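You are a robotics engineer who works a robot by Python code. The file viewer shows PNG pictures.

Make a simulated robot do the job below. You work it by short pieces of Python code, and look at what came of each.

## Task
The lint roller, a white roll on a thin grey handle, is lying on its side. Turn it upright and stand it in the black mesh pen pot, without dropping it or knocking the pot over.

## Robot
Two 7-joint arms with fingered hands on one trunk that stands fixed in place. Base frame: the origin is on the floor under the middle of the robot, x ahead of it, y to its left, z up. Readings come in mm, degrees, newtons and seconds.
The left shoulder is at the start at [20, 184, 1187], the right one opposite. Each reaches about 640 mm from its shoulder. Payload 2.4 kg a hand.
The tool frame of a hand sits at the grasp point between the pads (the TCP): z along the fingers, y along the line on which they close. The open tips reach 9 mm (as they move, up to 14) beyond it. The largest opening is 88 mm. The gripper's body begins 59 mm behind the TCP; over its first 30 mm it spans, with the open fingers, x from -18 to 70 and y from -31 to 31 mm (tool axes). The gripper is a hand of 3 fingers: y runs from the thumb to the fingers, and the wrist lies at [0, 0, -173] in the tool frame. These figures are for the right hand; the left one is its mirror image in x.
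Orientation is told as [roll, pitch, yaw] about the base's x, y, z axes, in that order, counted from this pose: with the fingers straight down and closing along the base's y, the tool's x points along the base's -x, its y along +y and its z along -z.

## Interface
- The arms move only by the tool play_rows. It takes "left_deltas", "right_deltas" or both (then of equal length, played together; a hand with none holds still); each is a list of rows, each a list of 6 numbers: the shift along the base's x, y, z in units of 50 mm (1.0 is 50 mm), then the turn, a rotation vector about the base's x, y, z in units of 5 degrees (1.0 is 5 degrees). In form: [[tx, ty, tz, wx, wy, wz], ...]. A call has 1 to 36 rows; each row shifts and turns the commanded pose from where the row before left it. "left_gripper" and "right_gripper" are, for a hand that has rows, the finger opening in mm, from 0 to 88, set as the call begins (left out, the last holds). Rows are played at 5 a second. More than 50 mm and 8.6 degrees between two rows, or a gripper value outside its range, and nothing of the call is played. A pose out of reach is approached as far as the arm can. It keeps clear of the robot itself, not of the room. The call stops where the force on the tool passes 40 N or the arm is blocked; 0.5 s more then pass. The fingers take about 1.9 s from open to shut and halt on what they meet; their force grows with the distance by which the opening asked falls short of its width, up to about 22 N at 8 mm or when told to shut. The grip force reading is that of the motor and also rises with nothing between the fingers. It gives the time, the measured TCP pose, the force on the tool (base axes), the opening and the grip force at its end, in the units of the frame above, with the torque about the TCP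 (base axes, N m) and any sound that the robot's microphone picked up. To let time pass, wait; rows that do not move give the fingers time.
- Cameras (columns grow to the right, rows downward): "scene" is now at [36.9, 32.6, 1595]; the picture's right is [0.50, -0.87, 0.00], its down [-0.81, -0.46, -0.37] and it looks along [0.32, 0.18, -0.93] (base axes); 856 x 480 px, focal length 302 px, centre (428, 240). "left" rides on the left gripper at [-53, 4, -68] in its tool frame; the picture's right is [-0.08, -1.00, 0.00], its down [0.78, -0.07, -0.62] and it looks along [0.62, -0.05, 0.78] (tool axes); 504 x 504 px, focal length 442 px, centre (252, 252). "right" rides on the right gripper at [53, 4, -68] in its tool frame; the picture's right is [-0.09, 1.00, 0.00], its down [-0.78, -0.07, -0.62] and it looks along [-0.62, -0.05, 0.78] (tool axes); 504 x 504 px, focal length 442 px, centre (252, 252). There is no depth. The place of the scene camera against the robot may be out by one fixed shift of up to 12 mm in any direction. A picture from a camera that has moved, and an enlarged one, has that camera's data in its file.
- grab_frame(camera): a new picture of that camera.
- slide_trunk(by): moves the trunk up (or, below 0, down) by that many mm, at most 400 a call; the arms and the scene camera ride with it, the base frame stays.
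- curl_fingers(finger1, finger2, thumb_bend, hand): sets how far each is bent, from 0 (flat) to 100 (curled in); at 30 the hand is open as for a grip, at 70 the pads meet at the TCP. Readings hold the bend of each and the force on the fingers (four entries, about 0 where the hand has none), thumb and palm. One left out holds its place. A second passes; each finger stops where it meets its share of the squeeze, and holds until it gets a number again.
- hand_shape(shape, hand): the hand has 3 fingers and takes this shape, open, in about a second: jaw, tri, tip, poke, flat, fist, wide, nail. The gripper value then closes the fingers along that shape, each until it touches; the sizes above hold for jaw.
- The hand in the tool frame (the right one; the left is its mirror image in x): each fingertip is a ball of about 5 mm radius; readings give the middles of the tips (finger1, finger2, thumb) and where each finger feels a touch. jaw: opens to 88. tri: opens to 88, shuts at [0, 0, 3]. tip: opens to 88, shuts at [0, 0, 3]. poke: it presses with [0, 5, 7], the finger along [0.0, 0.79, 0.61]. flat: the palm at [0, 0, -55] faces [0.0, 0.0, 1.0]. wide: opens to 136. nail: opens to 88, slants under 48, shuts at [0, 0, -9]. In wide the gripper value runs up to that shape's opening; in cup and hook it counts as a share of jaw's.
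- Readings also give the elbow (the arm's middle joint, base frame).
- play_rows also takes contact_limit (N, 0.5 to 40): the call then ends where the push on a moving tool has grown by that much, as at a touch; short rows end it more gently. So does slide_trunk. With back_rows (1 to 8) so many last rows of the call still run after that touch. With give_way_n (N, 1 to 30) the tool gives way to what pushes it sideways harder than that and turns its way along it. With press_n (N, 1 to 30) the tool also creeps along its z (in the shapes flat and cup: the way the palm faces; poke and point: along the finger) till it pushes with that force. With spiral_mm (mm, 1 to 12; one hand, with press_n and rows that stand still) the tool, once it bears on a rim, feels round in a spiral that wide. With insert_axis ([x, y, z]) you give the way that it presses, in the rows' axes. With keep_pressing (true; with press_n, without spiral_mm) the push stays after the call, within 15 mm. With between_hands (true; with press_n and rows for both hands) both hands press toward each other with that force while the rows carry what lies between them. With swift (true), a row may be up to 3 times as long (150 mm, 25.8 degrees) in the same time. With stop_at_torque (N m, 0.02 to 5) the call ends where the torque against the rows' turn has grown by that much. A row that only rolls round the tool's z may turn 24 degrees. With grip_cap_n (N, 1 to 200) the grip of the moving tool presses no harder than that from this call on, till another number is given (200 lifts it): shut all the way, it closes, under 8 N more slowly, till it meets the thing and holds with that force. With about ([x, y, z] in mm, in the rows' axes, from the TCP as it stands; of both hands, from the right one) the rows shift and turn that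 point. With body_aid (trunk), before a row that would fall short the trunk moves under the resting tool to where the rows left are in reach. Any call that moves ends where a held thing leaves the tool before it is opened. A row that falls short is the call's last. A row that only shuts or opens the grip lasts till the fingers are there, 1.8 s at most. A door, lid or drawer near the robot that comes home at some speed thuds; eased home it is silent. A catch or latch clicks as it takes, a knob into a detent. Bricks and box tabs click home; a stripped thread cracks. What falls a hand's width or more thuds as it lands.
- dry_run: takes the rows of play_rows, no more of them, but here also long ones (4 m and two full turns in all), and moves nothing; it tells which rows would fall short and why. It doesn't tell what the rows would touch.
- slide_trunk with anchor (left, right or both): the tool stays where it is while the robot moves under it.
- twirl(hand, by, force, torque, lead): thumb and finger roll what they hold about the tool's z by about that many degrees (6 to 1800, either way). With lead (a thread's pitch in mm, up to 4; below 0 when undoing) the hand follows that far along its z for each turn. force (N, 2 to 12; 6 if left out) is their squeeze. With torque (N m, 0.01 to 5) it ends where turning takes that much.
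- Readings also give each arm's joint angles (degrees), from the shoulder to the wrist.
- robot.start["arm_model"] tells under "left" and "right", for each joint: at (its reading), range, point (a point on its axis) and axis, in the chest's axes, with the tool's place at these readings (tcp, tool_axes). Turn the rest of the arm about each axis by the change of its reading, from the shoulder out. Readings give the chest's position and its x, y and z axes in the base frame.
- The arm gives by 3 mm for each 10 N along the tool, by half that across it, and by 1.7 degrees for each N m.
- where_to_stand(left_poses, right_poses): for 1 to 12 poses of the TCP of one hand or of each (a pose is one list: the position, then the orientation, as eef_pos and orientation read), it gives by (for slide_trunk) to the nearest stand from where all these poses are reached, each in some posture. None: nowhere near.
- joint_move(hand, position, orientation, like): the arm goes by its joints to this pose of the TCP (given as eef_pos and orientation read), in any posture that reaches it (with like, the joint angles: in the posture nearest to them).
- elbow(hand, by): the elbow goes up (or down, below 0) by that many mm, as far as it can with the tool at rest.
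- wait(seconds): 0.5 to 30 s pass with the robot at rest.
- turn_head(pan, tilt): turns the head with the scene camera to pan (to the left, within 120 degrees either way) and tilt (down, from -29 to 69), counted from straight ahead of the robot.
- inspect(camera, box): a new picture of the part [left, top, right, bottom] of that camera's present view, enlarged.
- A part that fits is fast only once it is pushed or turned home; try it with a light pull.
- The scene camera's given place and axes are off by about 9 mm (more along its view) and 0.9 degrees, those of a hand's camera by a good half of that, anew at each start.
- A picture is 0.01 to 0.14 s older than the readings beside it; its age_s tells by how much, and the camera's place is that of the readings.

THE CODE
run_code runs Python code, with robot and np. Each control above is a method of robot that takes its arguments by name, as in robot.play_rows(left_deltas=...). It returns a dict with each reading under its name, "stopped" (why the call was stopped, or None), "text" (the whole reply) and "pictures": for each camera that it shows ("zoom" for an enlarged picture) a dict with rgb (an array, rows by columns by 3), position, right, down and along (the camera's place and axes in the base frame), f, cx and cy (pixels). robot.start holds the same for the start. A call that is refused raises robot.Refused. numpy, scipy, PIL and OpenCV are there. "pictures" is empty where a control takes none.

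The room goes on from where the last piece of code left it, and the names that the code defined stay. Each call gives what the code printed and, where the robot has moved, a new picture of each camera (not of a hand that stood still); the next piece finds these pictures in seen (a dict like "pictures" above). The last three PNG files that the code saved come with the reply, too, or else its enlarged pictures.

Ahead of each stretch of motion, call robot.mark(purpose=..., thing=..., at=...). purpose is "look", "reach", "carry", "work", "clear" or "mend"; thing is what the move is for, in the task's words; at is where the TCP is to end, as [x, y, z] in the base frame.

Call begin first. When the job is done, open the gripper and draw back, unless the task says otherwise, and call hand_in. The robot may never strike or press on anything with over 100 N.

Request:
begin()

```text
The code runs in /workdir/runs/start0.
t: 0.0
left_eef_pos: [241.9, 343.7, 1240.8]
left_orientation: [0.0, 0.1, 0.0]
left_contact_force: [-0.7, -0.5, 0.7]
left_wrist_torque: [-0.05, -0.04, -0.02]
left_gripper_width: 88.1
left_gripper_force: 0.1
left_shape: jaw
left_bend: [30.0, 30.0, 30.0]
left_finger forces: [0.0, 0.0, 0.1, 0.0, 0.1, 0.0]
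left_fingertips: [[-7.4, 49.0, 2.3], [7.4, 49.0, 2.9], [-0.6, -49.8, 2.6]]
left_joint angles: [168.7, -4.2, -45.7, 93.0, 11.1, -82.2, 43.6]
left_elbow: [84.2, 187.2, 1419.5]
right_eef_pos: [275.5, 10.0, 1232.9]
right_orientation: [0.0, 0.0, 0.1]
right_contact_force: [0.3, 0.0, 0.0]
right_wrist_torque: [0.01, 0.0, 0.01]
right_gripper_width: 87.9
right_gripper_force: 0.1
right_shape: jaw
right_bend: [30.0, 30.0, 30.0]
right_finger forces: [0.1, 0.0, 0.0, 0.0, 0.0, 0.1]
right_fingertips: [[7.9, 48.3, 3.7], [-7.8, 48.9, 4.0], [-0.1, -50.1, 2.7]]
right_joint angles: [155.6, -0.4, 53.4, 79.3, -19.2, -85.5, -37.6]
right_elbow: [135.1, -158.8, 1398.3]
trunk travel left (down, up): [-400.0, 430.0]
chest position: [-0.4, 0.5, 1186.4]
chest axes: [[1.0, 0.0, -0.0002], [0.0, 1.0, -0.0001], [0.0002, 0.0001, 1.0]]
head pan, tilt: [29.9, 68.6]
at 0 s; pictures: scene, right, left
```

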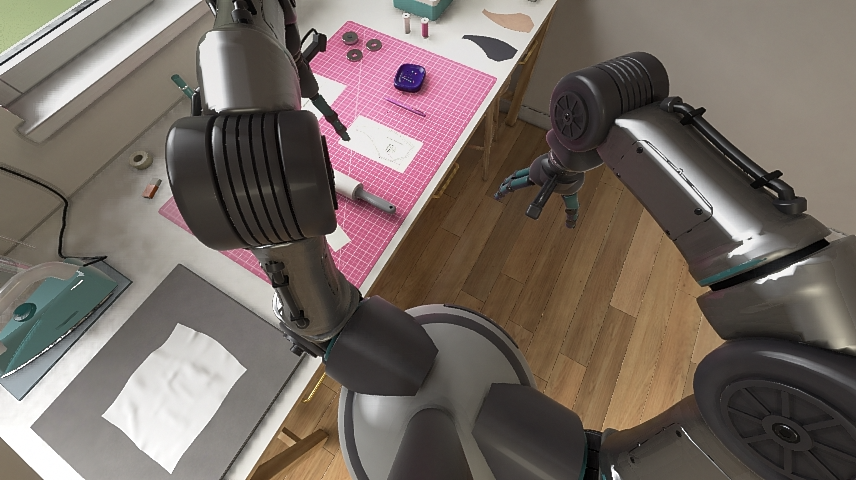

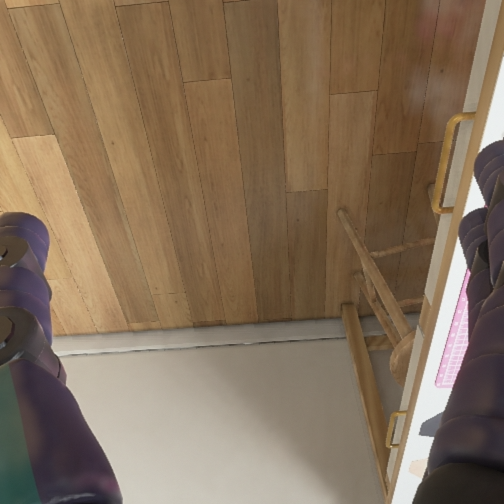

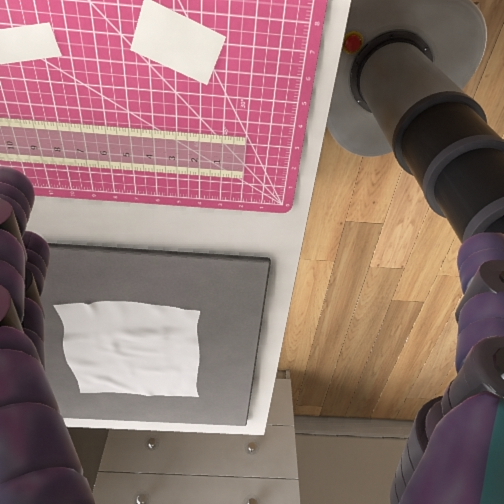

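```python
import json
from PIL import Image
s=robot.start
print(s.keys())
for k,v in s['pictures'].items():
    print(k,{a:(np.round(b,3).tolist() if a!='rgb' else b.shape) for a,b in v.items()})
print(json.dumps(s['arm_model'],default=lambda o:np.asarray(o).tolist()))
r=robot.inspect(camera='scene',box=[300,130,420,250]); Image.fromarray(r['pictures']['zoom']['rgb']).save('a.png')
z1=r['pictures']['zoom']; print(r['text'])
r=robot.inspect(camera='scene',box=[130,0,370,160]); Image.fromarray(r['pictures']['zoom']['rgb']).save('b.png')
```

```text
dict_keys(['stopped', 'text', 't', 'left_eef_pos', 'left_orientation', 'left_contact_force', 'left_wrist_torque', 'left_gripper_width', 'left_gripper_force', 'left_shape', 'left_bend', 'left_finger forces', 'left_fingertips', 'left_joint angles', 'left_elbow', 'right_eef_pos', 'right_orientation', 'right_contact_force', 'right_wrist_torque', 'right_gripper_width', 'right_gripper_force', 'right_shape', 'right_bend', 'right_finger forces', 'right_fingertips', 'right_joint angles', 'right_elbow', 'trunk travel left (down, up)', 'chest position', 'chest axes', 'head pan, tilt', 'pictures', 'arm_model'])
scene {'position': [36.9, 32.6, 1595.0], 'right': [0.498, -0.867, 0.0], 'down': [-0.807, -0.463, -0.365], 'along': [0.317, 0.182, -0.931], 'f': 301.8, 'cx': 428.0, 'cy': 240.0, 'age_s': 0.044, 'rgb': (480, 856, 3)}
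right {'position': [223.1, 14.3, 1300.1], 'right': [0.083, 0.996, 0.001], 'down': [0.781, -0.066, 0.622], 'along': [0.619, -0.051, -0.783], 'f': 442.2, 'cx': 252.0, 'cy': 252.0, 'age_s': 0.033, 'rgb': (504, 504, 3)}
left {'position': [295.8, 346.4, 1309.6], 'right': [0.085, -0.996, -0.0], 'down': [-0.78, -0.067, 0.622], 'along': [-0.62, -0.053, -0.783], 'f': 442.2, 'cx': 252.0, 'cy': 252.0, 'age_s': 0.033, 'rgb': (504, 504, 3)}
{"left": {"at": [168.74, -4.22, -45.74, 92.99, 11.06, -82.21, 43.63], "range": [[-66.0, 170.0], [-23.0, 147.0], [-147.0, 147.0], [2.0, 144.0], [-164.0, 164.0], [-115.0, 115.0], [-172.0, 172.0]], "point": [[19.8, 123.1, 0.2], [19.8, 184.2, 0.2], [33.7, 178.9, 70.4], [84.5, 185.3, 232.0], [138.8, 235.0, 247.9], [241.5, 342.7, 227.6], [241.5, 342.7, 172.6]], "axis": [[0.0, -1.0, -0.0001], [-0.9808, 0.0, 0.195], [-0.1945, 0.0736, -0.9781], [-0.6924, 0.696, 0.1901], [-0.6837, -0.7171, 0.1353], [0.7238, -0.69, 0.0], [-0.0001, -0.0002, 1.0]], "slides": [false, false, false, false, false, false, false], "tcp": [241.5, 342.8, 54.5], "tool_axes": [[-1.0, 0.0, -0.0001], [0.0, 1.0, 0.0002], [0.0001, 0.0002, -1.0]]}, "right": {"at": [155.65, -0.42, 53.41, 79.29, -19.19, -85.51, -37.62], "range": [[-66.0, 170.0], [-23.0, 147.0], [-147.0, 147.0], [2.0, 144.0], [-164.0, 164.0], [-115.0, 115.0], [-172.0, 172.0]], "point": [[19.8, -123.3, 0.2], [19.8, -184.4, 0.2], [49.4, -183.9, 65.6], [132.5, -161.7, 211.6], [183.5, -109.5, 230.8], [274.7, 9.1, 219.2], [274.8, 9.1, 164.2]], "axis": [[0.0, -1.0, -0.0001], [0.9111, 0.0, -0.4122], [0.4122, 0.0072, 0.9111], [-0.7334, 0.596, 0.3271], [0.6078, 0.7903, -0.0773], [0.7927, -0.6096, 0.0007], [0.0012, 0.0003, -1.0]], "slides": [false, false, false, false, false, false, false], "tcp": [274.9, 9.2, 46.1], "tool_axes": [[-1.0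, -0.001, -0.0012], [-0.001, 1.0, 0.0003], [0.0012, 0.0003, -1.0]]}}
4.00 times; it has an f, cx and cy of its own
at 0 s; pictures: a.png, b.png
```

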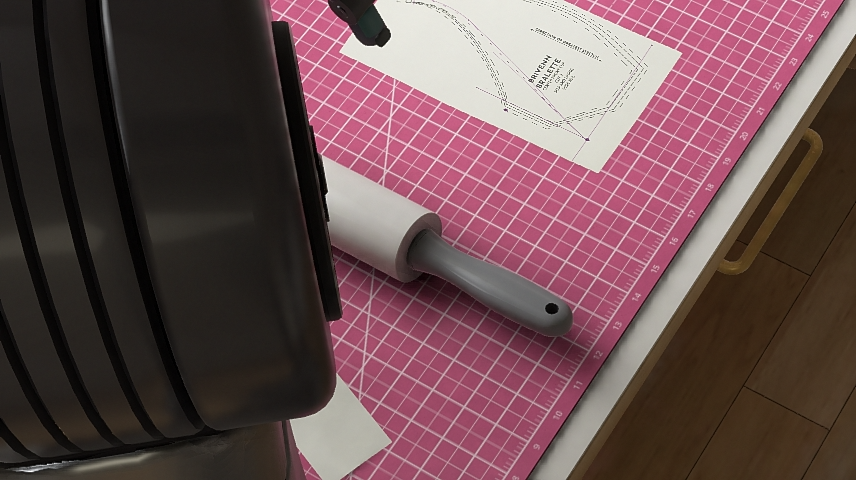

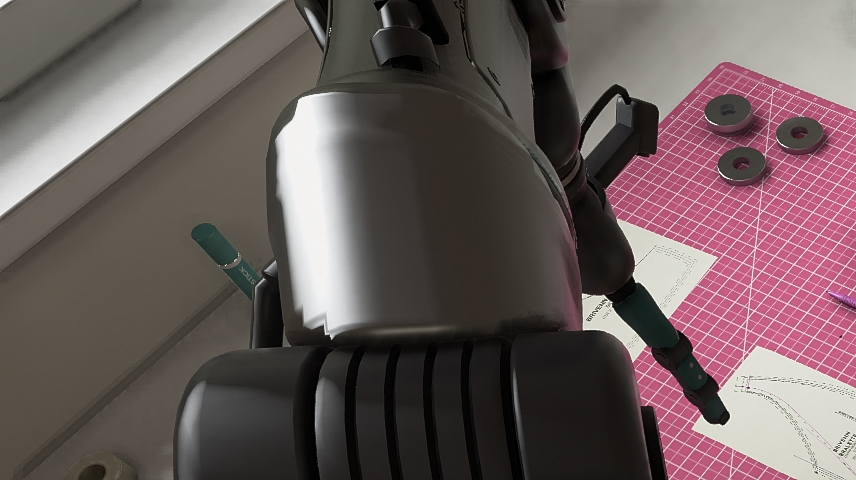

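```python
def ray(c,u,v):
    d=np.array(c['along'])+np.array(c['right'])*(u-c['cx'])/c['f']+np.array(c['down'])*(v-c['cy'])/c['f']
    return np.array(c['position'],float),d/np.linalg.norm(d)
def onz(c,u,v,z):
    p,d=ray(c,u,v); return p+d*(z-p[2])/d[2]
def tri(*rs):
    A=np.zeros((3,3));b=np.zeros(3)
    for p,d in rs:
        M=np.eye(3)-np.outer(d,d);A+=M;b+=M@p
    x=np.linalg.solve(A,b)
    return x,[float(np.linalg.norm(np.cross(x-p,d))) for p,d in rs]
def proj(c,P):
    d=np.array(P,float)-np.array(c['position']); z=d@np.array(c['along'])
    return np.array([c['cx']+c['f']*(d@np.array(c['right']))/z,c['cy']+c['f']*(d@np.array(c['down']))/z])
np.set_printoptions(precision=1,suppress=True)
S=s['pictures']['scene'];L=s['pictures']['left']
for a,b in [((247,370),(199,311)),((171,473),(198,396)),((178,323),(54,304)),((102,416),(80,393)),((350,240),(225,38)),((335,251),(208,84))]:
    print(tri(ray(S,*a),ray(L,*b)))
print(tri(ray(z1,392,443),ray(L,225,38)))
for z in [850,870,890]:
    print(z,'handle end',onz(z1,572,322,z+25),'neck',onz(z1,418,247,z+25),'pen top',onz(S,176,77,z+150), 'edge',onz(S,430,200,z),onz(S,290,408,z))
```

```text
(array([-192.3,  382.6,  842.3]), [2.544844668353241, 2.5448446683532344])
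(array([-417.7,  383.4,  840.9]), [0.9610515659026683, 0.96105156590274])
(array([-194.9,  597.4,  844. ]), [1.6299982871421181, 1.629998287141724])
(array([-418.1,  592.3,  845. ]), [2.805093431444098, 2.8050934314441434])
(array([189. , 363. , 839.4]), [1.057981780098424, 1.0579817800984694])
(array([143.5, 378.6, 840.7]), [0.8393789417708925, 0.8393789417709318])
(array([188.8, 362.3, 834.8]), [2.229351034072852, 2.2293510340728657])
850 handle end [312.8 289.3 875. ] neck [309. 411. 875.] pen top [ 310.5  970.6 1000. ] edge [397.5 233.2 850. ] [-199.6  243.1  850. ]
870 handle end [305.1 282.1 895. ] neck [301.4 400.5 895. ] pen top [ 301.3  939.  1020. ] edge [387.9 227.8 870. ] [-193.3  237.5  870. ]
890 handle end [297.5 275.  915. ] neck [293.8 390.  915. ] pen top [ 292.1  907.5 1040. ] edge [378.2 222.4 890. ] [-186.9  231.8  890. ]
at 0 s; pictures: none, as the robot has not moved
```

```python
from scipy.spatial.transform import Rotation as Rot, Slerp
R0=np.diag([-1.,1,-1])
def Rof(o): return Rot.from_euler('xyz',o,degrees=True).as_matrix()@R0
def ori(R): return Rot.from_matrix(R@R0.T).as_euler('xyz',degrees=True)
def rows_from(poses):
    out=[]
    for (p0,Ra),(p1,Rb) in zip(poses[:-1],poses[1:]):
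        out.append(list((np.array(p1)-np.array(p0))/50)+list(Rot.from_matrix(Rb@Ra.T).as_rotvec(degrees=True)/5))
    return [[float(x) for x in r] for r in out]
def ease(n,k=0.6):
    t=np.linspace(0,1,n+1); return (1-k)*t+k*(0.5-0.5*np.cos(np.pi*t))
def line(p0,Ra,p1,Rb,n,k=0.6):
    rv=Rot.from_matrix(Rb@Ra.T).as_rotvec()
    return [(np.array(p0)+(np.array(p1)-np.array(p0))*t,Rot.from_rotvec(rv*t).as_matrix()@Ra) for t in ease(n,k)]
P=np.array(s['left_eef_pos']);R=Rof([0,0,0])
path=line(P,R,[312,470,1050],Rof([0,0,90]),16)
r=robot.dry_run(left_deltas=rows_from(path));print(r['text'])
path2=path+line([312,470,1050],Rof([0,0,90]),[312,470,865],Rof([0,0,90]),6)[1:]
r=robot.dry_run(left_deltas=rows_from(path2));print(r['text'],r.keys())
for uv in [(100,165),(170,105),(140,160),(190,98),(200,150),(250,170),(250,60),(300,100)]:
    print(uv,onz(S,*uv,840))
for uv in [(418,214),(438,222),(400,280),(326,157),(333,246),(572,322),(556,300),(545,337)]:
    print(uv,onz(z1,*uv,865))
```

```text
every row is in reach
left fingertips at the last pose, as now bent (base frame): [[263.0, 477.0, 1047.0], [263.0, 461.0, 1047.0], [362.0, 469.0, 1047.0]]
every row is in reach
left fingertips at the last pose, as now bent (base frame): [[263.0, 477.0, 862.0], [263.0, 461.0, 862.0], [362.0, 469.0, 862.0]] dict_keys(['stopped', 'text', 'every row is in reach', 'left fingertips at the last pose, as now bent (base frame)', 'pictures'])
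(100, 165) [  15.8 1146.7  840. ]
(170, 105) [ 285.3 1144.9  840. ]
(140, 160) [  87.5 1057.7  840. ]
(190, 98) [ 339.5 1110.8  840. ]
(200, 150) [203.7 928.5 840. ]
(250, 170) [224.8 747.2 840. ]
(250, 60) [ 571.5 1059.6  840. ]
(300, 100) [513.1 790.9 840. ]
(418, 214) [334.6 431.4 865. ]
(438, 222) [336.2 415.6 865. ]
(400, 280) [285.2 412.1 865. ]
(326, 157) [340.8 515.5 865. ]
(333, 246) [284.1 467.8 865. ]
(572, 322) [316.6 292.8 865. ]
(556, 300) [325.4 311.2 865. ]
(545, 337) [298.  302.6 865. ]
at 0 s; pictures: scene
```

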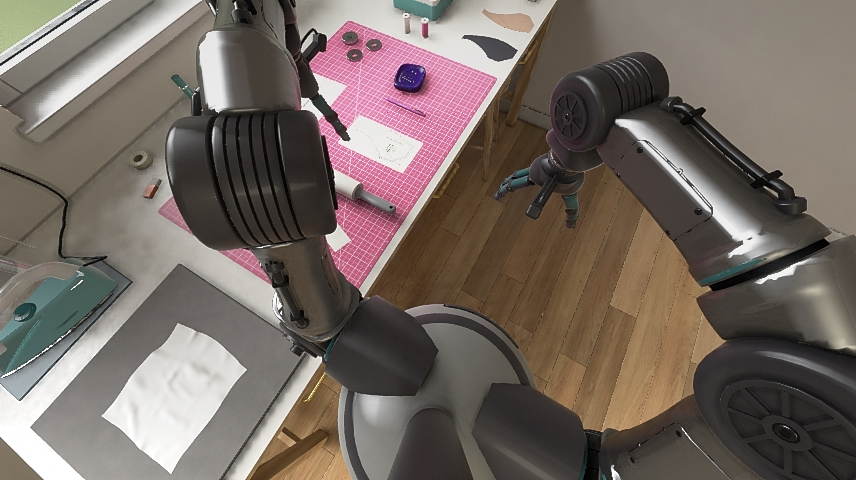

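```python
def cur(r,h='left'): return np.array(r[h+'_eef_pos']),Rof(r[h+'_orientation'])
def show(r):
    for k in ['stopped','t','left_eef_pos','left_orientation','left_contact_force','left_wrist_torque','left_gripper_width','left_gripper_force','left_bend','left_finger forces','left_fingertips','left_joint angles','left_elbow','chest position']:
        print(k,r.get(k))
    extra=[k for k in r if not k.startswith(('left_','right_')) and k not in('stopped','t','text','pictures','chest position','chest axes','head pan, tilt','trunk travel left (down, up)')]
    for k in extra: print(k,r[k])
robot.mark(purpose='reach',thing='lint roller',at=[312,466,1030])
path=line(P,R,[312,466,1030],Rof([0,0,90]),15,k=0.4)
r=robot.play_rows(left_deltas=rows_from(path)); show(r)
cmd=path[-1]
```

```text
stopped None
t 3.5
left_eef_pos [311.0, 466.0, 1030.2]
left_orientation [0.0, 0.2, 90.2]
left_contact_force [0.6, -0.4, -0.1]
left_wrist_torque [0.01, -0.01, 0.01]
left_gripper_width 88.1
left_gripper_force 0.0
left_bend [30.0, 30.0, 30.0]
left_finger forces [0.0, 0.0, 0.0, 0.0, 0.0, 0.0]
left_fingertips [[-7.4, 49.0, 2.3], [7.4, 49.0, 2.9], [-0.6, -49.8, 2.6]]
left_joint angles [118.3, 17.4, -56.7, 71.1, 46.6, -65.2, 110.2]
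left_elbow [222.1, 276.1, 1275.9]
chest position [0.9, -1.2, 1187.2]
left joints allow a turn about the tool's z of [340.0, -70.0]
at 4 s; pictures: scene, left
```

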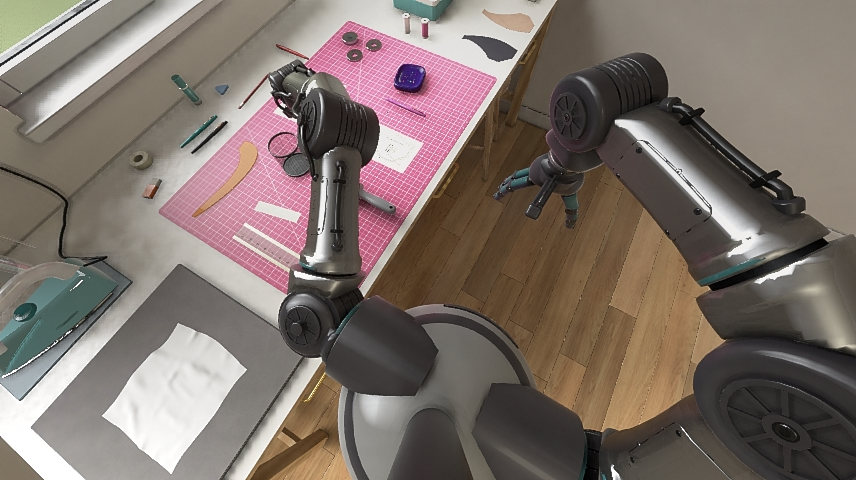

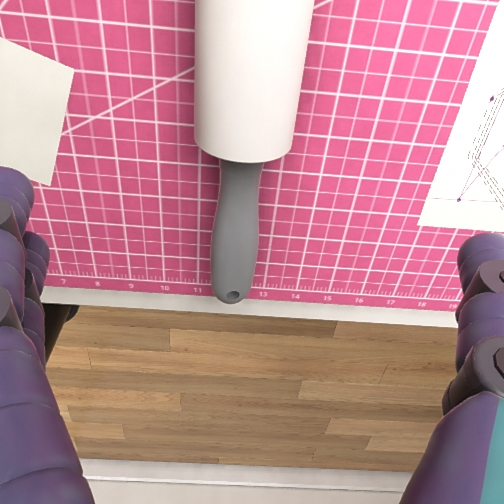

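```python
S2=seen['scene'];L2=seen['left']
print({a:(np.round(b,4).tolist() if a!='rgb' else b.shape) for a,b in L2.items()})
z2=robot.inspect(camera='scene',box=[240,120,340,186])['pictures']['zoom'];Image.fromarray(z2['rgb']).save('a.png')
print({a:(np.round(b,4).tolist() if a!='rgb' else b.shape) for a,b in z2.items()})
z3=robot.inspect(camera='left',box=[150,120,350,320])['pictures']['zoom'];Image.fromarray(z3['rgb']).save('b.png')
print({a:(np.round(b,4).tolist() if a!='rgb' else b.shape) for a,b in z3.items()})
Image.fromarray(L2['rgb']).resize((1008,1008),Image.LANCZOS).save('c.png')
```

```text
{'position': [308.1, 517.2, 1097.7], 'right': [0.9962, 0.0875, -0.0004], 'down': [0.0687, -0.779, 0.6232], 'along': [0.0542, -0.6209, -0.782], 'f': 442.2, 'cx': 252.0, 'cy': 252.0, 'age_s': 0.038, 'rgb': (504, 504, 3)}
{'position': [37.0, 32.5, 1595.6], 'right': [0.4978, -0.8673, -0.0001], 'down': [-0.8073, -0.4634, -0.3654], 'along': [0.3169, 0.182, -0.9309], 'f': 2195.2, 'cx': 1431.6, 'cy': 872.7, 'age_s': 0.015, 'rgb': (480, 856, 3)}
{'position': [308.1, 517.2, 1097.7], 'right': [0.9962, 0.0875, -0.0004], 'down': [0.0687, -0.779, 0.6232], 'along': [0.0542, -0.6209, -0.782], 'f': 1114.4, 'cx': 257.0, 'cy': 332.6, 'age_s': 0.038, 'rgb': (504, 504, 3)}
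at 4 s; pictures: a.png, b.png, c.png
```

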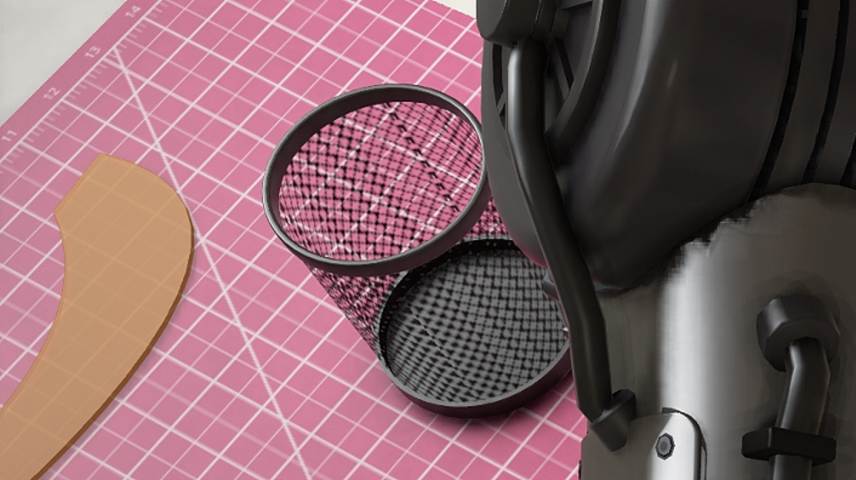

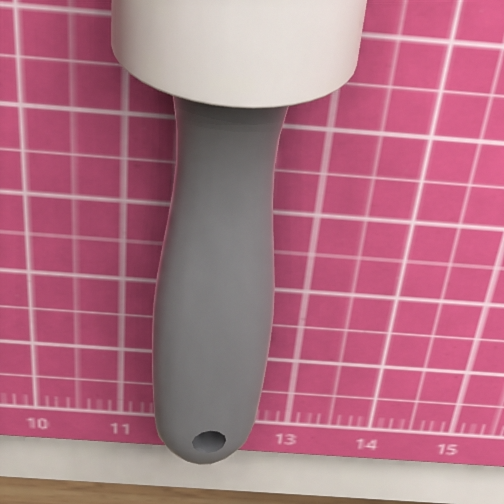

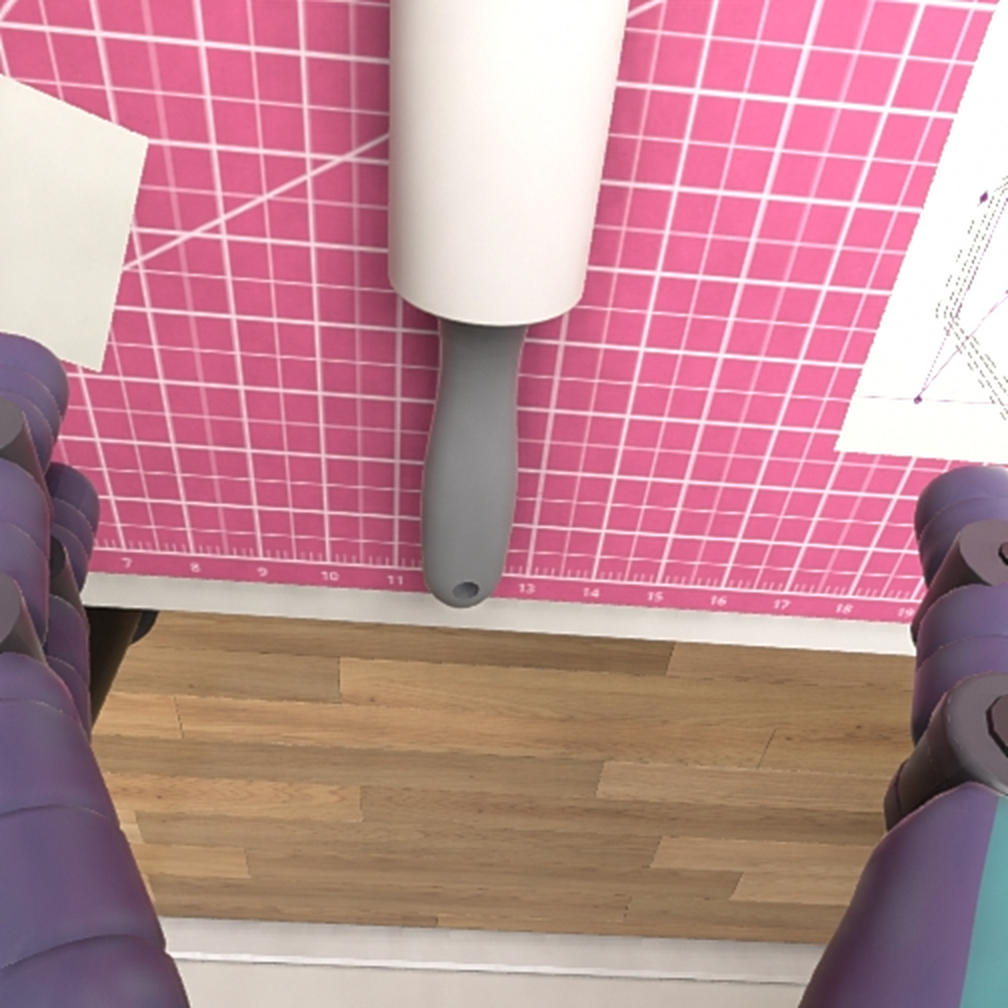

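```python
from scipy.optimize import least_squares
def h2(u,v): return (u/2-0.25,v/2-0.25)
for z in [835,840,845]:
    a=onz(L2,*h2(128,563),z);b=onz(L2,*h2(845,608),z);print(z,a,b,np.linalg.norm(a-b)/11)
print('paper corner',tri(ray(L2,*h2(148,141)),ray(L,225,38)),onz(L2,*h2(148,141),840),onz(z1,392,443,840),onz(L,225,38,840))
print('paper corner2',tri(ray(L2,*h2(102,371)),ray(L,208,84)))
print('sheet corner',tri(ray(L2,*h2(835,449)),ray(z1,598,173)),onz(L2,*h2(835,449),840),onz(z1,598,173,840))
print('dot',onz(L2,*h2(918,400),840),onz(z1,587,139,840))
print('dot2',onz(L2,*h2(984,197),840),onz(z1,506,110,840))
print('hole',tri(ray(L2,*h2(465,590)),ray(z1,552,309)))
# roll: silhouette planes
def plane(c,a,b):
    p,d1=ray(c,*a);_,d2=ray(c,*b);n=np.cross(d1,d2);return p,n/np.linalg.norm(n)
pl=[plane(L2,h2(390,0),h2(389,275)),plane(L2,h2(628,0),h2(584,290))]
for z in [862,865,868]:
    print(z,[onz(L2,*h2(*q),z) for q in [(390,0),(389,275),(628,0),(584,290),(423,520),(516,500),(463,607),(441,335),(524,335)]])
print('roll top edge',onz(L2,*h2(484,324),892))
top=[(264,195),(275,155),(310,113),(350,92),(395,84),(440,92),(472,113),(486,190),(465,222),(420,252),(370,264),(320,258),(280,232)]
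bot=[(376,345),(385,372),(410,398),(440,412),(475,416),(520,402),(555,375),(568,358)]
def circ(pts):
    pts=np.array(pts)[:,:2]; f=least_squares(lambda q:np.linalg.norm(pts-q[:2],axis=1)-q[2],[*pts.mean(0),40]);return f.x,np.abs(f.fun).max()
print('bot',circ([onz(z2,*q,841) for q in bot]))
for z in [925,930,935,940,945,950]: print(z,circ([onz(z2,*q,z) for q in top]))
```

```text
835 [178.5 265.5 835. ] [473.2 265.9 835. ] 26.79220971357979
840 [181.  270.3 840. ] [470.1 270.7 840. ] 26.282270434676477
845 [183.4 275.1 845. ] [466.9 275.5 845. ] 25.77233115577317
paper corner (array([144.2, 370.9, 645.5]), [0.27226288623136524, 0.27226288623130035]) [214.8 433.8 840. ] [189.2 358.3 840. ] [188.4 363.8 840. ]
paper corner2 (array([174.5, 372.7, 864.9]), [22.956410389380583, 22.95641038938068])
sheet corner (array([439. , 349.5, 842. ]), [0.4682985109622434, 0.4682985109623193]) [440.6 348.  840. ] [439.6 350.2 840. ]
dot [462.2 370.3 840. ] [460.8 373.  840. ]
dot2 [455.3 439.1 840. ] [452.6 439.5 840. ]
hole (array([313. , 304.7, 878.6]), [0.03841994503968277, 0.038419945039773286])
862 [array([284.5, 478.3, 862. ]), array([284.7, 409.8, 862. ]), array([340. , 483.2, 862. ]), array([340.2, 410.1, 862. ]), array([297. , 320.8, 862. ]), array([328.2, 332.3, 862. ]), array([313.2, 279.7, 862. ]), array([300.1, 392.2, 862. ]), array([324.6, 394.4, 862. ])]
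865 [array([284.8, 478.8, 865. ]), array([285. , 411.1, 865. ]), array([339.6, 483.6, 865. ]), array([339.8, 411.4, 865. ]), array([297.1, 323.3, 865. ]), array([327.9, 334.7, 865. ]), array([313.2, 282.7, 865. ]), array([300.2, 393.8, 865. ]), array([324.4, 396. , 865. ])]
868 [array([285.1, 479.3, 868. ]), array([285.3, 412.5, 868. ]), array([339.2, 484. , 868. ]), array([339.4, 412.8, 868. ]), array([297.3, 325.8, 868. ]), array([327.6, 337.1, 868. ]), array([313.1, 285.7, 868. ]), array([300.3, 395.4, 868. ]), array([324.2, 397.5, 868. ])]
roll top edge [312.  412.2 892. ]
bot (array([307.2, 636.8,  41. ]), np.float64(0.8733673417420178))
925 (array([313.3, 646.4,  41.7]), np.float64(0.6481652730259668))
930 (array([311.2, 641.9,  41.4]), np.float64(0.6433325467296171))
935 (array([309.1, 637.3,  41.1]), np.float64(0.6384998202107894))
940 (array([307.1, 632.7,  40.8]), np.float64(0.6336670936805362))
945 (array([305. , 628.1,  40.5]), np.float64(0.628834367229274))
950 (array([303. , 623.6,  40.2]), np.float64(0.6240016407650728))
at 4 s; pictures: none, as the robot has not moved
```

```python
Rg=Rof([0,0,90])
G=np.array([312.8,453,867])
robot.mark(purpose='reach',thing='lint roller',at=G.tolist())
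Pn,Rn=cur(r)
path=line(Pn,Rn,G,Rg,8,k=0.8)
r=robot.play_rows(left_deltas=rows_from(path),left_gripper=76); show(r)
L3=r['pictures'].get('left')
if r['stopped'] is None:
    r=robot.play_rows(left_deltas=[[0]*6],left_gripper=40); show(r)
```

```text
stopped None
t 5.5
left_eef_pos [314.4, 451.4, 866.8]
left_orientation [0.0, 0.2, 90.1]
left_contact_force [-0.1, -1.3, 0.7]
left_wrist_torque [-0.03, -0.03, 0.03]
left_gripper_width 74.6
left_gripper_force 0.1
left_bend [35.0, 35.0, 37.0]
left_finger forces [0.0, 0.0, 0.1, 0.0, 0.1, 0.0]
left_fingertips [[-8.1, 42.8, 4.1], [7.6, 43.8, 4.3], [-0.1, -44.0, 1.8]]
left_joint angles [92.5, 24.1, -38.4, 60.0, 54.7, -48.3, 110.9]
left_elbow [232.9, 299.4, 1177.4]
chest position [0.9, -1.2, 1187.2]
left joints allow a turn about the tool's z of [330.0, -60.0]
stopped None
t 7.4
left_eef_pos [314.5, 451.6, 866.3]
left_orientation [0.0, 0.2, 90.1]
left_contact_force [0.7, 0.2, 0.5]
left_wrist_torque [-0.01, 0.02, -0.01]
left_gripper_width 37.3
left_gripper_force 2.8
left_bend [53.0, 52.0, 52.0]
left_finger forces [3.5, 3.8, 0.0, 0.0, 6.8, 0.1]
left_fingertips [[-8.0, 24.7, 3.4], [8.6, 25.2, 3.0], [0.4, -24.3, 2.2]]
left_joint angles [92.3, 24.2, -38.4, 59.8, 54.7, -48.3, 111.0]
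left_elbow [232.9, 297.4, 1174.9]
chest position [1.0, -1.1, 1187.2]
left joints allow a turn about the tool's z of [330.0, -60.0]
at 7 s; pictures: scene, left
```

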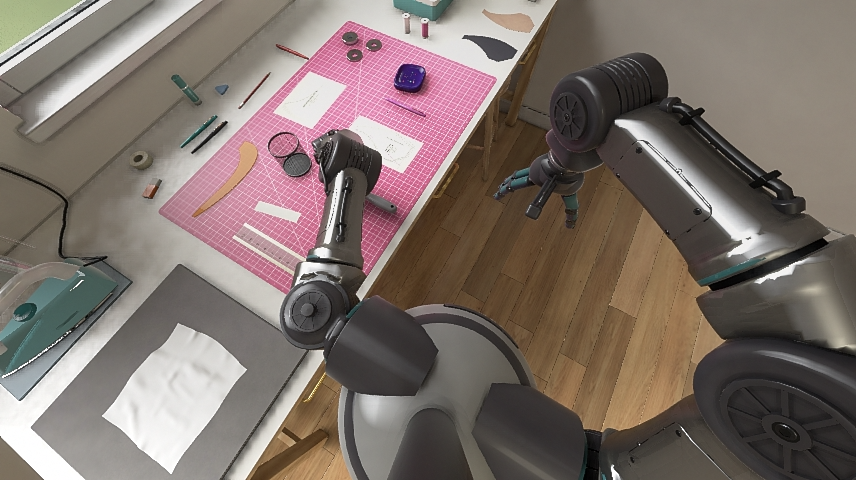

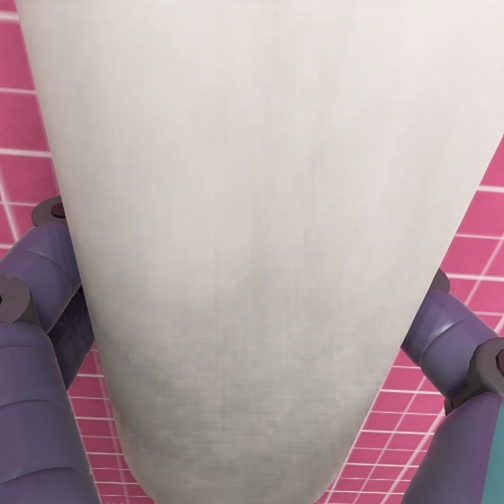

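```python
L4=seen['left'];S4=seen['scene']
print({a:(np.round(b,4).tolist() if a!='rgb' else b.shape) for a,b in L4.items()})
def white_edges(c,rows,lo=0,hi=504):
    im=c['rgb'].astype(float);out=[]
    for v in rows:
        row=im[v]; m=(row[:,1]>0.86*row[:,0])&(row[:,1]>110)&(row[:,2]<row[:,0]+4)
        u=252
        a=u
        while a>0 and m[a]:a-=1
        b=u
        while b<503 and m[b]:b+=1
        out.append((v,a+0.5,b-0.5))
    return out
e4=white_edges(L4,range(5,480,25));print(e4)
e2=white_edges(L2,range(5,130,15));print(e2)
def fitcyl(obs,x0):
    def res(q):
        x,z,dx,dz,Rr=q; a=np.array([x,450,z]);d=np.array([dx,1,dz]);d=d/np.linalg.norm(d);o=[]
        for c,u,v in obs:
            p,w=ray(c,u,v);n=np.cross(w,d);n/=np.linalg.norm(n);o.append(abs((p-a)@n)-Rr)
        return o
    return res
Image.fromarray(L3['rgb']).save('a.png')
e3=white_edges(L3,range(5,480,25));print(e3)
z4=robot.inspect(camera='scene',box=[240,120,340,186])['pictures']['zoom'];Image.fromarray(z4['rgb']).save('b.png')
```

```text
{'position': [310.8, 504.5, 934.9], 'right': [0.9962, 0.087, -0.0001], 'down': [0.068, -0.7781, 0.6245], 'along': [0.0543, -0.6221, -0.7811], 'f': 442.2, 'cx': 252.0, 'cy': 252.0, 'age_s': 0.019, 'rgb': (504, 504, 3)}
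[(5, 17.5, 502.5), (30, 22.5, 502.5), (55, 28.5, 502.5), (80, 34.5, 502.5), (105, 40.5, 502.5), (130, 46.5, 502.5), (155, 51.5, 492.5), (180, 58.5, 480.5), (205, 63.5, 467.5), (230, 68.5, 455.5), (255, 75.5, 443.5), (280, 83.5, 432.5), (305, 93.5, 420.5), (330, 103.5, 408.5), (355, 112.5, 395.5), (380, 121.5, 383.5), (405, 132.5, 371.5), (430, 145.5, 360.5), (455, 141.5, 345.5)]
[(5, 198.5, 312.5), (20, 198.5, 310.5), (35, 199.5, 308.5), (50, 198.5, 305.5), (65, 199.5, 303.5), (80, 199.5, 300.5), (95, 199.5, 298.5), (110, 200.5, 295.5), (125, 200.5, 293.5)]
Traceback (most recent call last):
  File "code8", line 24, in <module>
    Image.fromarray(L3['rgb']).save('a.png')
                    ~~^^^^^^^
TypeError: 'NoneType' object is not subscriptable
at 7 s; pictures: none, as the robot has not moved
```

```python
obs=[(L4,17.5,5),(L4,34.5,80),(L4,51.5,155),(L4,68.5,230),(L4,492.5,155),(L4,467.5,205),(L4,443.5,255),(L4,420.5,305),(L4,383.5,380)]
obs2=[(L2,194.7,2),(L2,194.3,137),(L2,313.5,2),(L2,292,144)]
f=least_squares(fitcyl(obs+obs2,None),[313,870,0,0,27]);print(np.round(f.x,3).tolist(),np.round(f.fun,2))
for Rr in [25,26,27]:
    g=fitcyl(obs,None);f=least_squares(lambda q:g([*q,Rr]),[313,870,0,0]);print(Rr,np.round(f.x,3).tolist(),np.abs(f.fun).max())
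z4=robot.inspect(camera='scene',box=[240,120,340,186])['pictures']['zoom'];Image.fromarray(z4['rgb']).save('b.png')
z5=robot.inspect(camera='scene',box=[330,170,430,230])['pictures']['zoom'];Image.fromarray(z5['rgb']).save('c.png')
for z in (z4,z5):print({a:(np.round(b,4).tolist() if a!='rgb' else b.shape) for a,b in z.items()})
```

```text
[312.894, 884.124, 0.026, -0.043, 24.809] [-0.1 -0.4 -0.8 -1.3  0.6  0.5  0.4  0.4  0.1  2.2  0.2 -1.6 -0.1]
25 [314.516, 881.298, -0.001, 0.026] 0.07330419904257823
26 [314.664, 879.21, -0.001, 0.026] 0.07623636728789407
27 [314.811, 877.122, -0.001, 0.026] 0.07916853521164668
{'position': [37.1, 32.8, 1595.6], 'right': [0.4978, -0.8673, 0.0], 'down': [-0.8074, -0.4634, -0.3652], 'along': [0.3168, 0.1818, -0.9309], 'f': 2195.2, 'cx': 1431.6, 'cy': 872.7, 'age_s': 0.029, 'rgb': (480, 856, 3)}
{'position': [37.1, 32.8, 1595.6], 'right': [0.4978, -0.8673, 0.0], 'down': [-0.8074, -0.4634, -0.3652], 'along': [0.3168, 0.1818, -0.9309], 'f': 2414.7, 'cx': 812.0, 'cy': 560.0, 'age_s': 0.029, 'rgb': (480, 856, 3)}
at 7 s; pictures: b.png, c.png
```

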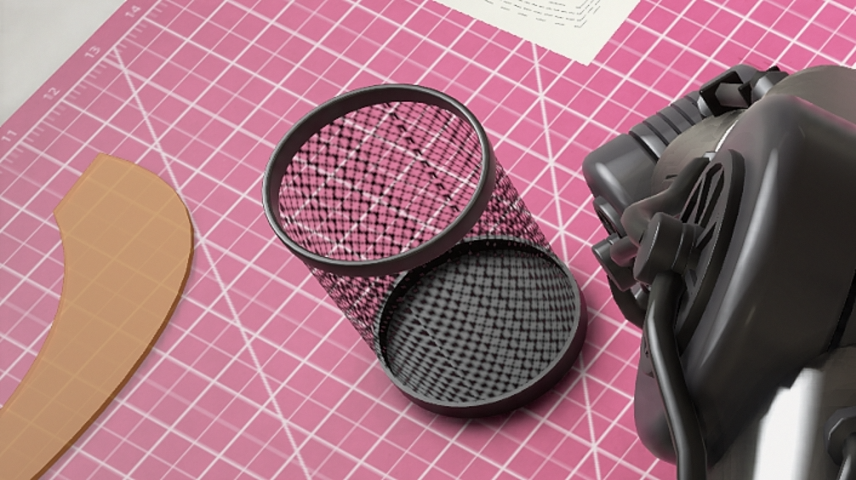

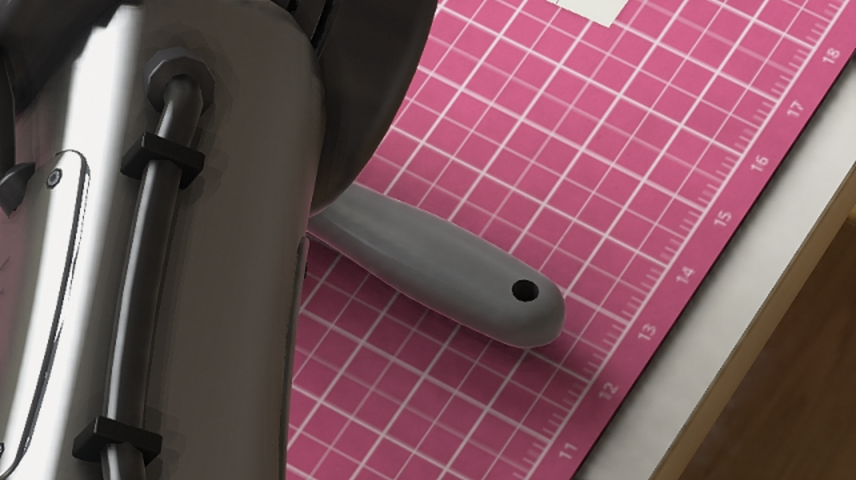

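```python
print('hole before/after',onz(z1,552,309,878.6),onz(z5,525,291,878.6))
top=[(264,195),(275,155),(310,113),(350,92),(395,84),(440,92),(472,113),(492,150),(486,190),(465,222),(420,252),(370,264),(320,258),(280,232)]
bot=[(376,345),(385,372),(410,398),(440,412),(475,416),(520,402),(555,375),(578,345),(586,312)]
for z in (839,842,845):print('bot',z,circ([onz(z4,*q,z) for q in bot]))
for z in [935,940]: print(z,circ([onz(z4,*q,z) for q in top]))
Pn,Rn=cur(r)
tip_t=np.array([160.,0,-10])   # handle tip in the tool frame
def Rx(a): return Rot.from_euler('x',a,degrees=True).as_matrix()
Rh=Rx(94)@Rg
tipH=np.array([307,629,965.])
H=tipH-Rh@tip_t;print('H',H)
n=22
def ss(x): x=np.clip(x,0,1);return x*x*(3-2*x)
path=[]
rvh=Rot.from_matrix(Rh@Rn.T).as_rotvec()
for t in np.linspace(0,1,n+1):
    z=Pn[2]+(H[2]-Pn[2])*ss(t/0.8)
    k=ss((t-0.22)/0.78)
    xy=Pn[:2]+(H[:2]-Pn[:2])*k
    Rt=Rot.from_rotvec(rvh*ss((t-0.1)/0.9)).as_matrix()@Rn
    path.append((np.array([*xy,z]),Rt))
    print(round(t,2),path[-1][0],'tip',path[-1][0]+Rt@tip_t,'wrist',path[-1][0]+Rt@[0,0,-173])
rows=rows_from(path);print(np.abs(np.array(rows)).max(0))
print(robot.dry_run(left_deltas=rows)['text'])
Rf=Rx(99)@Rg;F=np.array([307,626,845.])-Rf@tip_t
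p2=path+line(H,Rh,F,Rf,6)[1:]+line(F,Rf,F+[0,-70,20],Rf,4)[1:]
print(F,robot.dry_run(left_deltas=rows_from(p2))['text'])
```

```text
hole before/after [313.  304.7 878.6] [317.  303.8 878.6]
bot 839 (array([309.3, 638.7,  42.2]), np.float64(1.0567779275760998))
bot 842 (array([308.2, 636.3,  42. ]), np.float64(1.052587690444156))
bot 845 (array([307.1, 633.9,  41.9]), np.float64(1.04839745326899))
935 (array([309.2, 637.3,  41.1]), np.float64(0.6694669855727966))
940 (array([307.1, 632.7,  40.8]), np.float64(0.6643998724754709))
H [ 307.   627.8 1125.3]
0.0 [314.5 451.6 866.3] tip [314.8 291.6 876.9] wrist [ 314.5  452.2 1039.3]
0.05 [314.5 451.6 868.7] tip [314.8 291.6 879.3] wrist [ 314.5  452.2 1041.7]
0.09 [314.5 451.6 875.6] tip [314.8 291.6 886.1] wrist [ 314.5  452.2 1048.6]
0.14 [314.5 451.6 886.3] tip [314.8 291.6 895.6] wrist [ 314.5  450.8 1059.3]
0.18 [314.5 451.6 900.4] tip [314.8 291.3 904.8] wrist [ 314.5  445.6 1073.2]
0.23 [314.5 451.6 917.1] tip [314.8 291.4 913.4] wrist [ 314.5  436.8 1089.5]
0.27 [314.4 453.9 936.1] tip [314.7 294.3 921.3] wrist [ 314.4  427.2 1107. ]
0.32 [314.2 459.3 956.6] tip [314.4 301.5 928.4] wrist [ 314.2  418.2 1124.7]
0.36 [313.8 467.3 978.2] tip [314.1 313.  934.7] wrist [ 313.9  410.1 1141.5]
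0.41 [ 313.4  477.6 1000.2] tip [313.6 328.9 940.4] wrist [ 313.4  403.2 1156.4]
0.45 [ 312.9  489.8 1022.1] tip [313.1 349.  945.5] wrist [ 312.9  397.8 1168.6]
0.5 [ 312.3  503.4 1043.4] tip [312.5 372.9 950.2] wrist [ 312.4  394.4 1177.6]
0.55 [ 311.7  518.  1063.3] tip [311.8 400.  954.8] wrist [ 311.7  393.2 1183.1]
0.59 [ 311.   533.2 1081.5] tip [311.1 429.6 959.2] wrist [ 311.1  394.5 1184.9]
0.64 [ 310.4  548.6 1097.2] tip [310.5 460.7 963.2] wrist [ 310.4  398.4 1183. ]
0.68 [ 309.7  563.8 1110. ] tip [309.8 492.1 966.6] wrist [ 309.8  404.5 1177.6]
0.73 [ 309.1  578.3 1119.3] tip [309.2 522.7 968.9] wrist [ 309.2  412.6 1169. ]
0.77 [ 308.5  591.7 1124.4] tip [308.6 551.3 969.3] wrist [ 308.6  421.8 1157.4]
0.82 [ 308.   603.6 1125.3] tip [308.1 576.9 967.2] wrist [ 308.1  431.5 1143.3]
0.86 [ 307.6  613.5 1125.3] tip [307.6 598.4 965.7] wrist [ 307.6  440.6 1130.8]
0.91 [ 307.3  621.2 1125.3] tip [307.3 614.9 965.1] wrist [ 307.3  448.2 1121.4]
0.95 [ 307.1  626.1 1125.3] tip [307.1 625.3 965. ] wrist [ 307.1  453.4 1115.3]
1.0 [ 307.   627.8 1125.3] tip [307. 629. 965.] wrist [ 307.   455.2 1113.2]
[0.  0.3 0.4 1.4 0.  0. ]
every row is in reach
left fingertips at the last pose, as now bent (base frame): [[282.0, 631.0, 1134.0], [282.0, 632.0, 1118.0], [331.0, 630.0, 1126.0]]
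[ 307.   610.8 1004.6] left hand would fall short: row 26, 27, 28 (row 26: joint 3, 7 at its end (1 is at the shoulder); short by 8.0 mm and 0.0 degrees; another posture of the arm reaches the last pose; with body_aid the robot looks for a place from which the rows are in reach)
left fingertips at the last pose, as now bent (base frame): [[282.0, 543.0, 1033.0], [282.0, 546.0, 1018.0], [331.0, 543.0, 1025.0]]
at 7 s; pictures: scene
```

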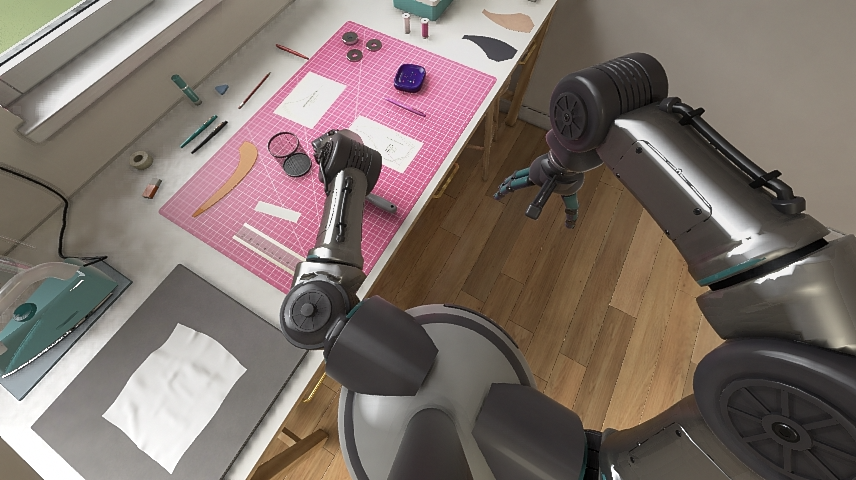

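```python
am=s['arm_model']['left'];q0=np.array(am['at']);PT=np.array(am['point']);AX=np.array(am['axis']);AX/=np.linalg.norm(AX,axis=1)[:,None]
RNG=np.array(am['range'])
def fk(q,chest=np.array([1,-1,1187.])):
    Rm=np.eye(3);t=np.zeros(3);pts=[]
    for i in range(7):
        pts.append(Rm@PT[i]+t+chest)
        Ri=Rot.from_rotvec(AX[i]*np.radians(q[i]-q0[i])).as_matrix()
        t=Rm@(PT[i]-Ri@PT[i])+t;Rm=Rm@Ri
    return Rm@np.array(am['tcp'])+t+chest,Rm@np.array(am['tool_axes']).T,pts
qn=np.array(r['left_joint angles']);a=fk(qn);print(a[0],ori(a[1]),a[2][3])
def ik3(P,R,q3,qi,chest=np.array([1,-1,1187.])):
    def res(x):
        q=np.insert(x,2,q3);p,Rm,_=fk(q,chest);return np.r_[p-P,Rot.from_matrix(Rm@R.T).as_rotvec(degrees=True)*3]
    f=least_squares(res,np.delete(qi,2));return np.insert(f.x,2,q3),np.abs(f.fun).max()
def Rz(a): return Rot.from_euler('z',a,degrees=True).as_matrix()
for yaw in [0,15,30,-15]:
    Rf=Rz(yaw)@Rx(99)@Rg;F=np.array([307,636,845.])+Rz(yaw)@[0,-10,0]-Rf@tip_t
    print('yaw',yaw,F)
    qi=np.array([70,25,-40,50,160,-60,20.])
    for q3 in [-40,-70,-100,-130]:
        qi,e=ik3(F,Rf,q3,qi);print(qi,round(e,1),fk(qi)[2][3])
    qi=np.array([70,25,-40,50,160,-60,20.])
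    for q3 in [-10,20]:
        qi,e=ik3(F,Rf,q3,qi);print(qi,round(e,1),fk(qi)[2][3])
```

```text
[315.1 451.2 866.2] [ 0.   0.1 90.1] [ 233.   296.1 1175.3]
yaw 0 [ 307.   610.8 1004.6]
[  76.8   21.9  -40.    50.9  273.1  -54.2 -108.2] 0.0 [ 226.2  288.  1118.4]
[  63.8   13.2  -70.    50.9  312.4  -39.2 -116.8] 0.0 [ 220.8  261.8 1078.9]
[  48.7   11.9 -100.    50.9  365.8  -33.3 -142.2] 0.0 [ 195.7  257.7 1039.6]
[  34.6   18.2 -130.    50.9  417.1  -41.9 -164.9] 0.0 [ 160.2  277.2 1015. ]
[  83.9   35.4  -10.    50.9  242.   -69.9 -112.1] 0.0 [ 209.4  325.5 1141.3]
[  82.4   48.3   20.    50.9  215.9  -80.5 -121.6] 0.0 [ 181.9  355.9 1141. ]
yaw 15 [ 313.5  611.7 1004.6]
[  63.9   29.9  -40.    13.   305.   -67.4 -143.5] 5.7 [ 190.6  317.1 1081.6]
[  60.7   28.   -70.    13.   337.8  -65.1 -146.7] 5.7 [ 190.6  317.1 1081.6]
[  56.8   27.6 -100.    13.   371.3  -64.8 -150.8] 5.7 [ 190.6  317.1 1081.6]
[  53.3   29.1 -130.    13.   404.5  -66.5 -154.3] 5.6 [ 190.6  317.1 1081.6]
[  65.5   32.9  -10.    13.   273.8  -70.8 -142.2] 5.7 [ 190.6  317.1 1081.6]
[  65.2   36.2   20.    13.   244.2  -74.3 -142.9] 5.7 [ 190.6  317.1 1081.6]
yaw 30 [ 319.6  614.2 1004.6]
[ 67.   29.4 -40.   13.  131.5  73.3  29.6] 26.0 [ 197.3  315.3 1090.7]
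[ 63.9  27.4 -70.   13.  163.9  71.3  26.3] 26.0 [ 197.3  315.3 1090.7]
[  60.    27.1 -100.    13.   196.9   71.3   22.4] 26.0 [ 197.3  315.3 1090.7]
[  56.5   28.6 -130.    13.   229.5   73.4   19.2] 26.0 [ 197.3  315.3 1090.7]
[  68.7   32.4  -10.    13.   280.2  -76.5 -148.8] 26.0 [ 197.3  315.3 1090.7]
[  68.3   35.6   20.    13.   250.5  -80.  -149.1] 26.0 [ 197.3  315.3 1090.7]
yaw -15 [ 300.5  611.7 1004.6]
[ 80.8  22.4 -40.   68.  241.7 -56.6 -77.9] 0.0 [ 229.6  289.9 1133.1]
[ 62.2   9.7 -70.   68.  270.  -33.7 -69.8] 0.0 [ 221.5  247.9 1071.2]
[  41.3    7.9 -100.    68.   327.   -13.6  -96.4] 0.0 [ 178.4  241.7 1014.9]
[  21.5   17.  -130.    68.   431.5  -23.  -170.3] 0.0 [118.3 272.4 986.1]
[ 92.   42.8 -10.   68.  214.1 -74.7 -95.6] 0.0 [ 194.1  349.  1167.4]
[  89.5   60.3   20.    68.   190.6  -81.9 -113.5] 0.0 [ 146.9  386.5 1161.6]
at 7 s; pictures: none, as the robot has not moved
```

```python
Rf=Rx(99)@Rg;F=np.array([307,626,845.])-Rf@tip_t
for q3 in [-20,-40,-60]:
    qh,e=ik3(H,Rh,q3,np.array([85,22,-40,60,90,55,72.]));qf,e2_=ik3(F,Rf,q3,qh);print(qh,qf,e,e2_)
qg,_=ik3(Pn,Rn,-38.4,qn)
def build(H,Rh,q3h=-45,n=22,zl=1010,verbose=False):
    # Cartesian lift blended with a joint-space swing
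    qh,_=ik3(H,Rh,q3h,np.array([85,22,-40,60,90,55,72.]))
    ql,_=ik3(np.array([Pn[0],Pn[1],zl]),Rn,-45,qg)
    path=[]
    for t in np.linspace(0,1,n+1):
        a=ss(t/0.5);b=ss((t-0.15)/0.85)
        q=qg+(ql-qg)*a+(qh-ql)*b
        p,Rm,pts=fk(q);path.append((p,Rm))
        if verbose:print(round(t,2),q,p,'tip',p+Rm@tip_t)
    return path
path=build(H,Rh,verbose=True)
tail=line(H,Rh,F,Rf,6)[1:]+line(F,Rf,F+[0,-70,20],Rf,4)[1:]
print(np.abs(np.array(rows_from(path))).max(0))
print(robot.dry_run(left_deltas=rows_from(path+tail))['text'])
```

```text
[122.3  39.9 -20.   72.7  51.   67.2  57.6] [ 82.4  30.7 -20.   50.9  71.8  65.1  70.2] 1.1368683772161603e-13 2.661408871063031e-10
[111.9  24.7 -40.   72.7  70.   50.7  68.4] [ 76.8  21.9 -40.   50.9  93.1  54.2  71.9] 2.2737367544323206e-13 1.354010237264447e-10
[ 98.3  13.9 -60.   72.7  90.   32.9  73.1] [ 68.5  15.3 -60.   50.9 117.9  43.6  68. ] 2.2737367544323206e-13 2.0975221559638157e-10
0.0 [ 92.4  24.3 -38.4  59.9  54.7 -48.3 110.8] [314.5 451.6 866.3] tip [314.8 291.6 876.9]
0.05 [ 93.1  24.2 -38.6  60.2  54.3 -48.5 110.9] [315.4 451.6 869.7] tip [315.5 291.6 880.2]
0.09 [ 95.   24.  -39.   61.1  52.9 -49.  111.4] [317.6 451.6 878.9] tip [317.5 291.6 889.5]
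0.14 [ 98.   23.7 -39.6  62.5  50.9 -49.7 112. ] [320.3 451.6 892.8] tip [319.8 291.7 903.4]
0.18 [101.5  23.3 -40.4  64.2  48.5 -50.1 112.6] [323.3 452.7 909.7] tip [322.2 292.7 919.4]
0.23 [105.3  22.9 -41.3  66.1  46.6 -49.1 112.5] [327.6 457.6 927.7] tip [325.1 297.3 932.9]
0.27 [109.   22.5 -42.1  68.   45.  -46.7 111.9] [332.9 465.8 945.7] tip [328.4 305.5 943.2]
0.32 [112.4  22.  -43.   69.8  44.1 -43.1 110.6] [339.  476.9 963.2] tip [332.5 317.3 950. ]
0.36 [115.2  21.7 -43.8  71.4  43.9 -38.3 108.7] [345.4 490.5 979.6] tip [337.4 332.6 953. ]
0.41 [117.2  21.4 -44.4  72.7  44.5 -32.4 106.3] [352.1 506.2 994.5] tip [343.5 351.8 952.3]
0.45 [118.2  21.2 -44.8  73.5  46.1 -25.6 103.4] [ 358.3  523.5 1007.2] tip [350.5 374.9 947.6]
0.5 [117.8  21.2 -45.   73.7  48.8 -18.1 100. ] [ 363.5  541.7 1016.9] tip [357.8 401.8 939. ]
0.55 [116.6  21.2 -45.   73.6  52.  -10.   96.3] [ 366.3  560.1 1026. ] tip [363.7 431.8 929.8]
0.59 [115.5  21.3 -45.   73.5  55.3  -1.9  92.5] [ 366.1  577.4 1037.2] tip [367.  463.6 924.3]
0.64 [114.4  21.3 -45.   73.3  58.6   6.2  88.7] [ 362.6  592.7 1050.1] tip [366.9 495.6 922.6]
0.68 [113.3  21.4 -45.   73.2  61.7  14.1  85.1] [ 356.4  605.4 1063.8] tip [363.2 526.2 924.6]
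0.73 [112.2  21.4 -45.   73.1  64.7  21.5  81.7] [ 348.2  615.  1077.6] tip [356.2 554.  929.6]
0.77 [111.3  21.4 -45.   73.   67.5  28.3  78.6] [ 338.7  621.7 1090.6] tip [346.6 577.9 936.6]
0.82 [110.4  21.5 -45.   72.9  69.9  34.3  75.8] [ 329.1  625.6 1102.2] tip [335.7 597.1 944.6]
0.86 [109.7  21.5 -45.   72.8  71.9  39.2  73.5] [ 320.4  627.5 1111.9] tip [324.8 611.5 952.4]
0.91 [109.2  21.5 -45.   72.8  73.4  43.   71.8] [ 313.3  628.  1119.1] tip [315.6 621.4 959. ]
0.95 [108.8  21.5 -45.   72.7  74.4  45.4  70.6] [ 308.7  627.9 1123.7] tip [309.3 627.1 963.4]
1.0 [108.7  21.5 -45.   72.7  74.7  46.3  70.3] [ 307.   627.8 1125.3] tip [307. 629. 965.]
[0.2 0.4 0.4 1.6 0.6 0.6]
every row is in reach
left fingertips at the last pose, as now bent (base frame): [[281.0, 543.0, 1033.0], [281.0, 546.0, 1018.0], [330.0, 543.0, 1025.0]]
at 7 s; pictures: scene
```

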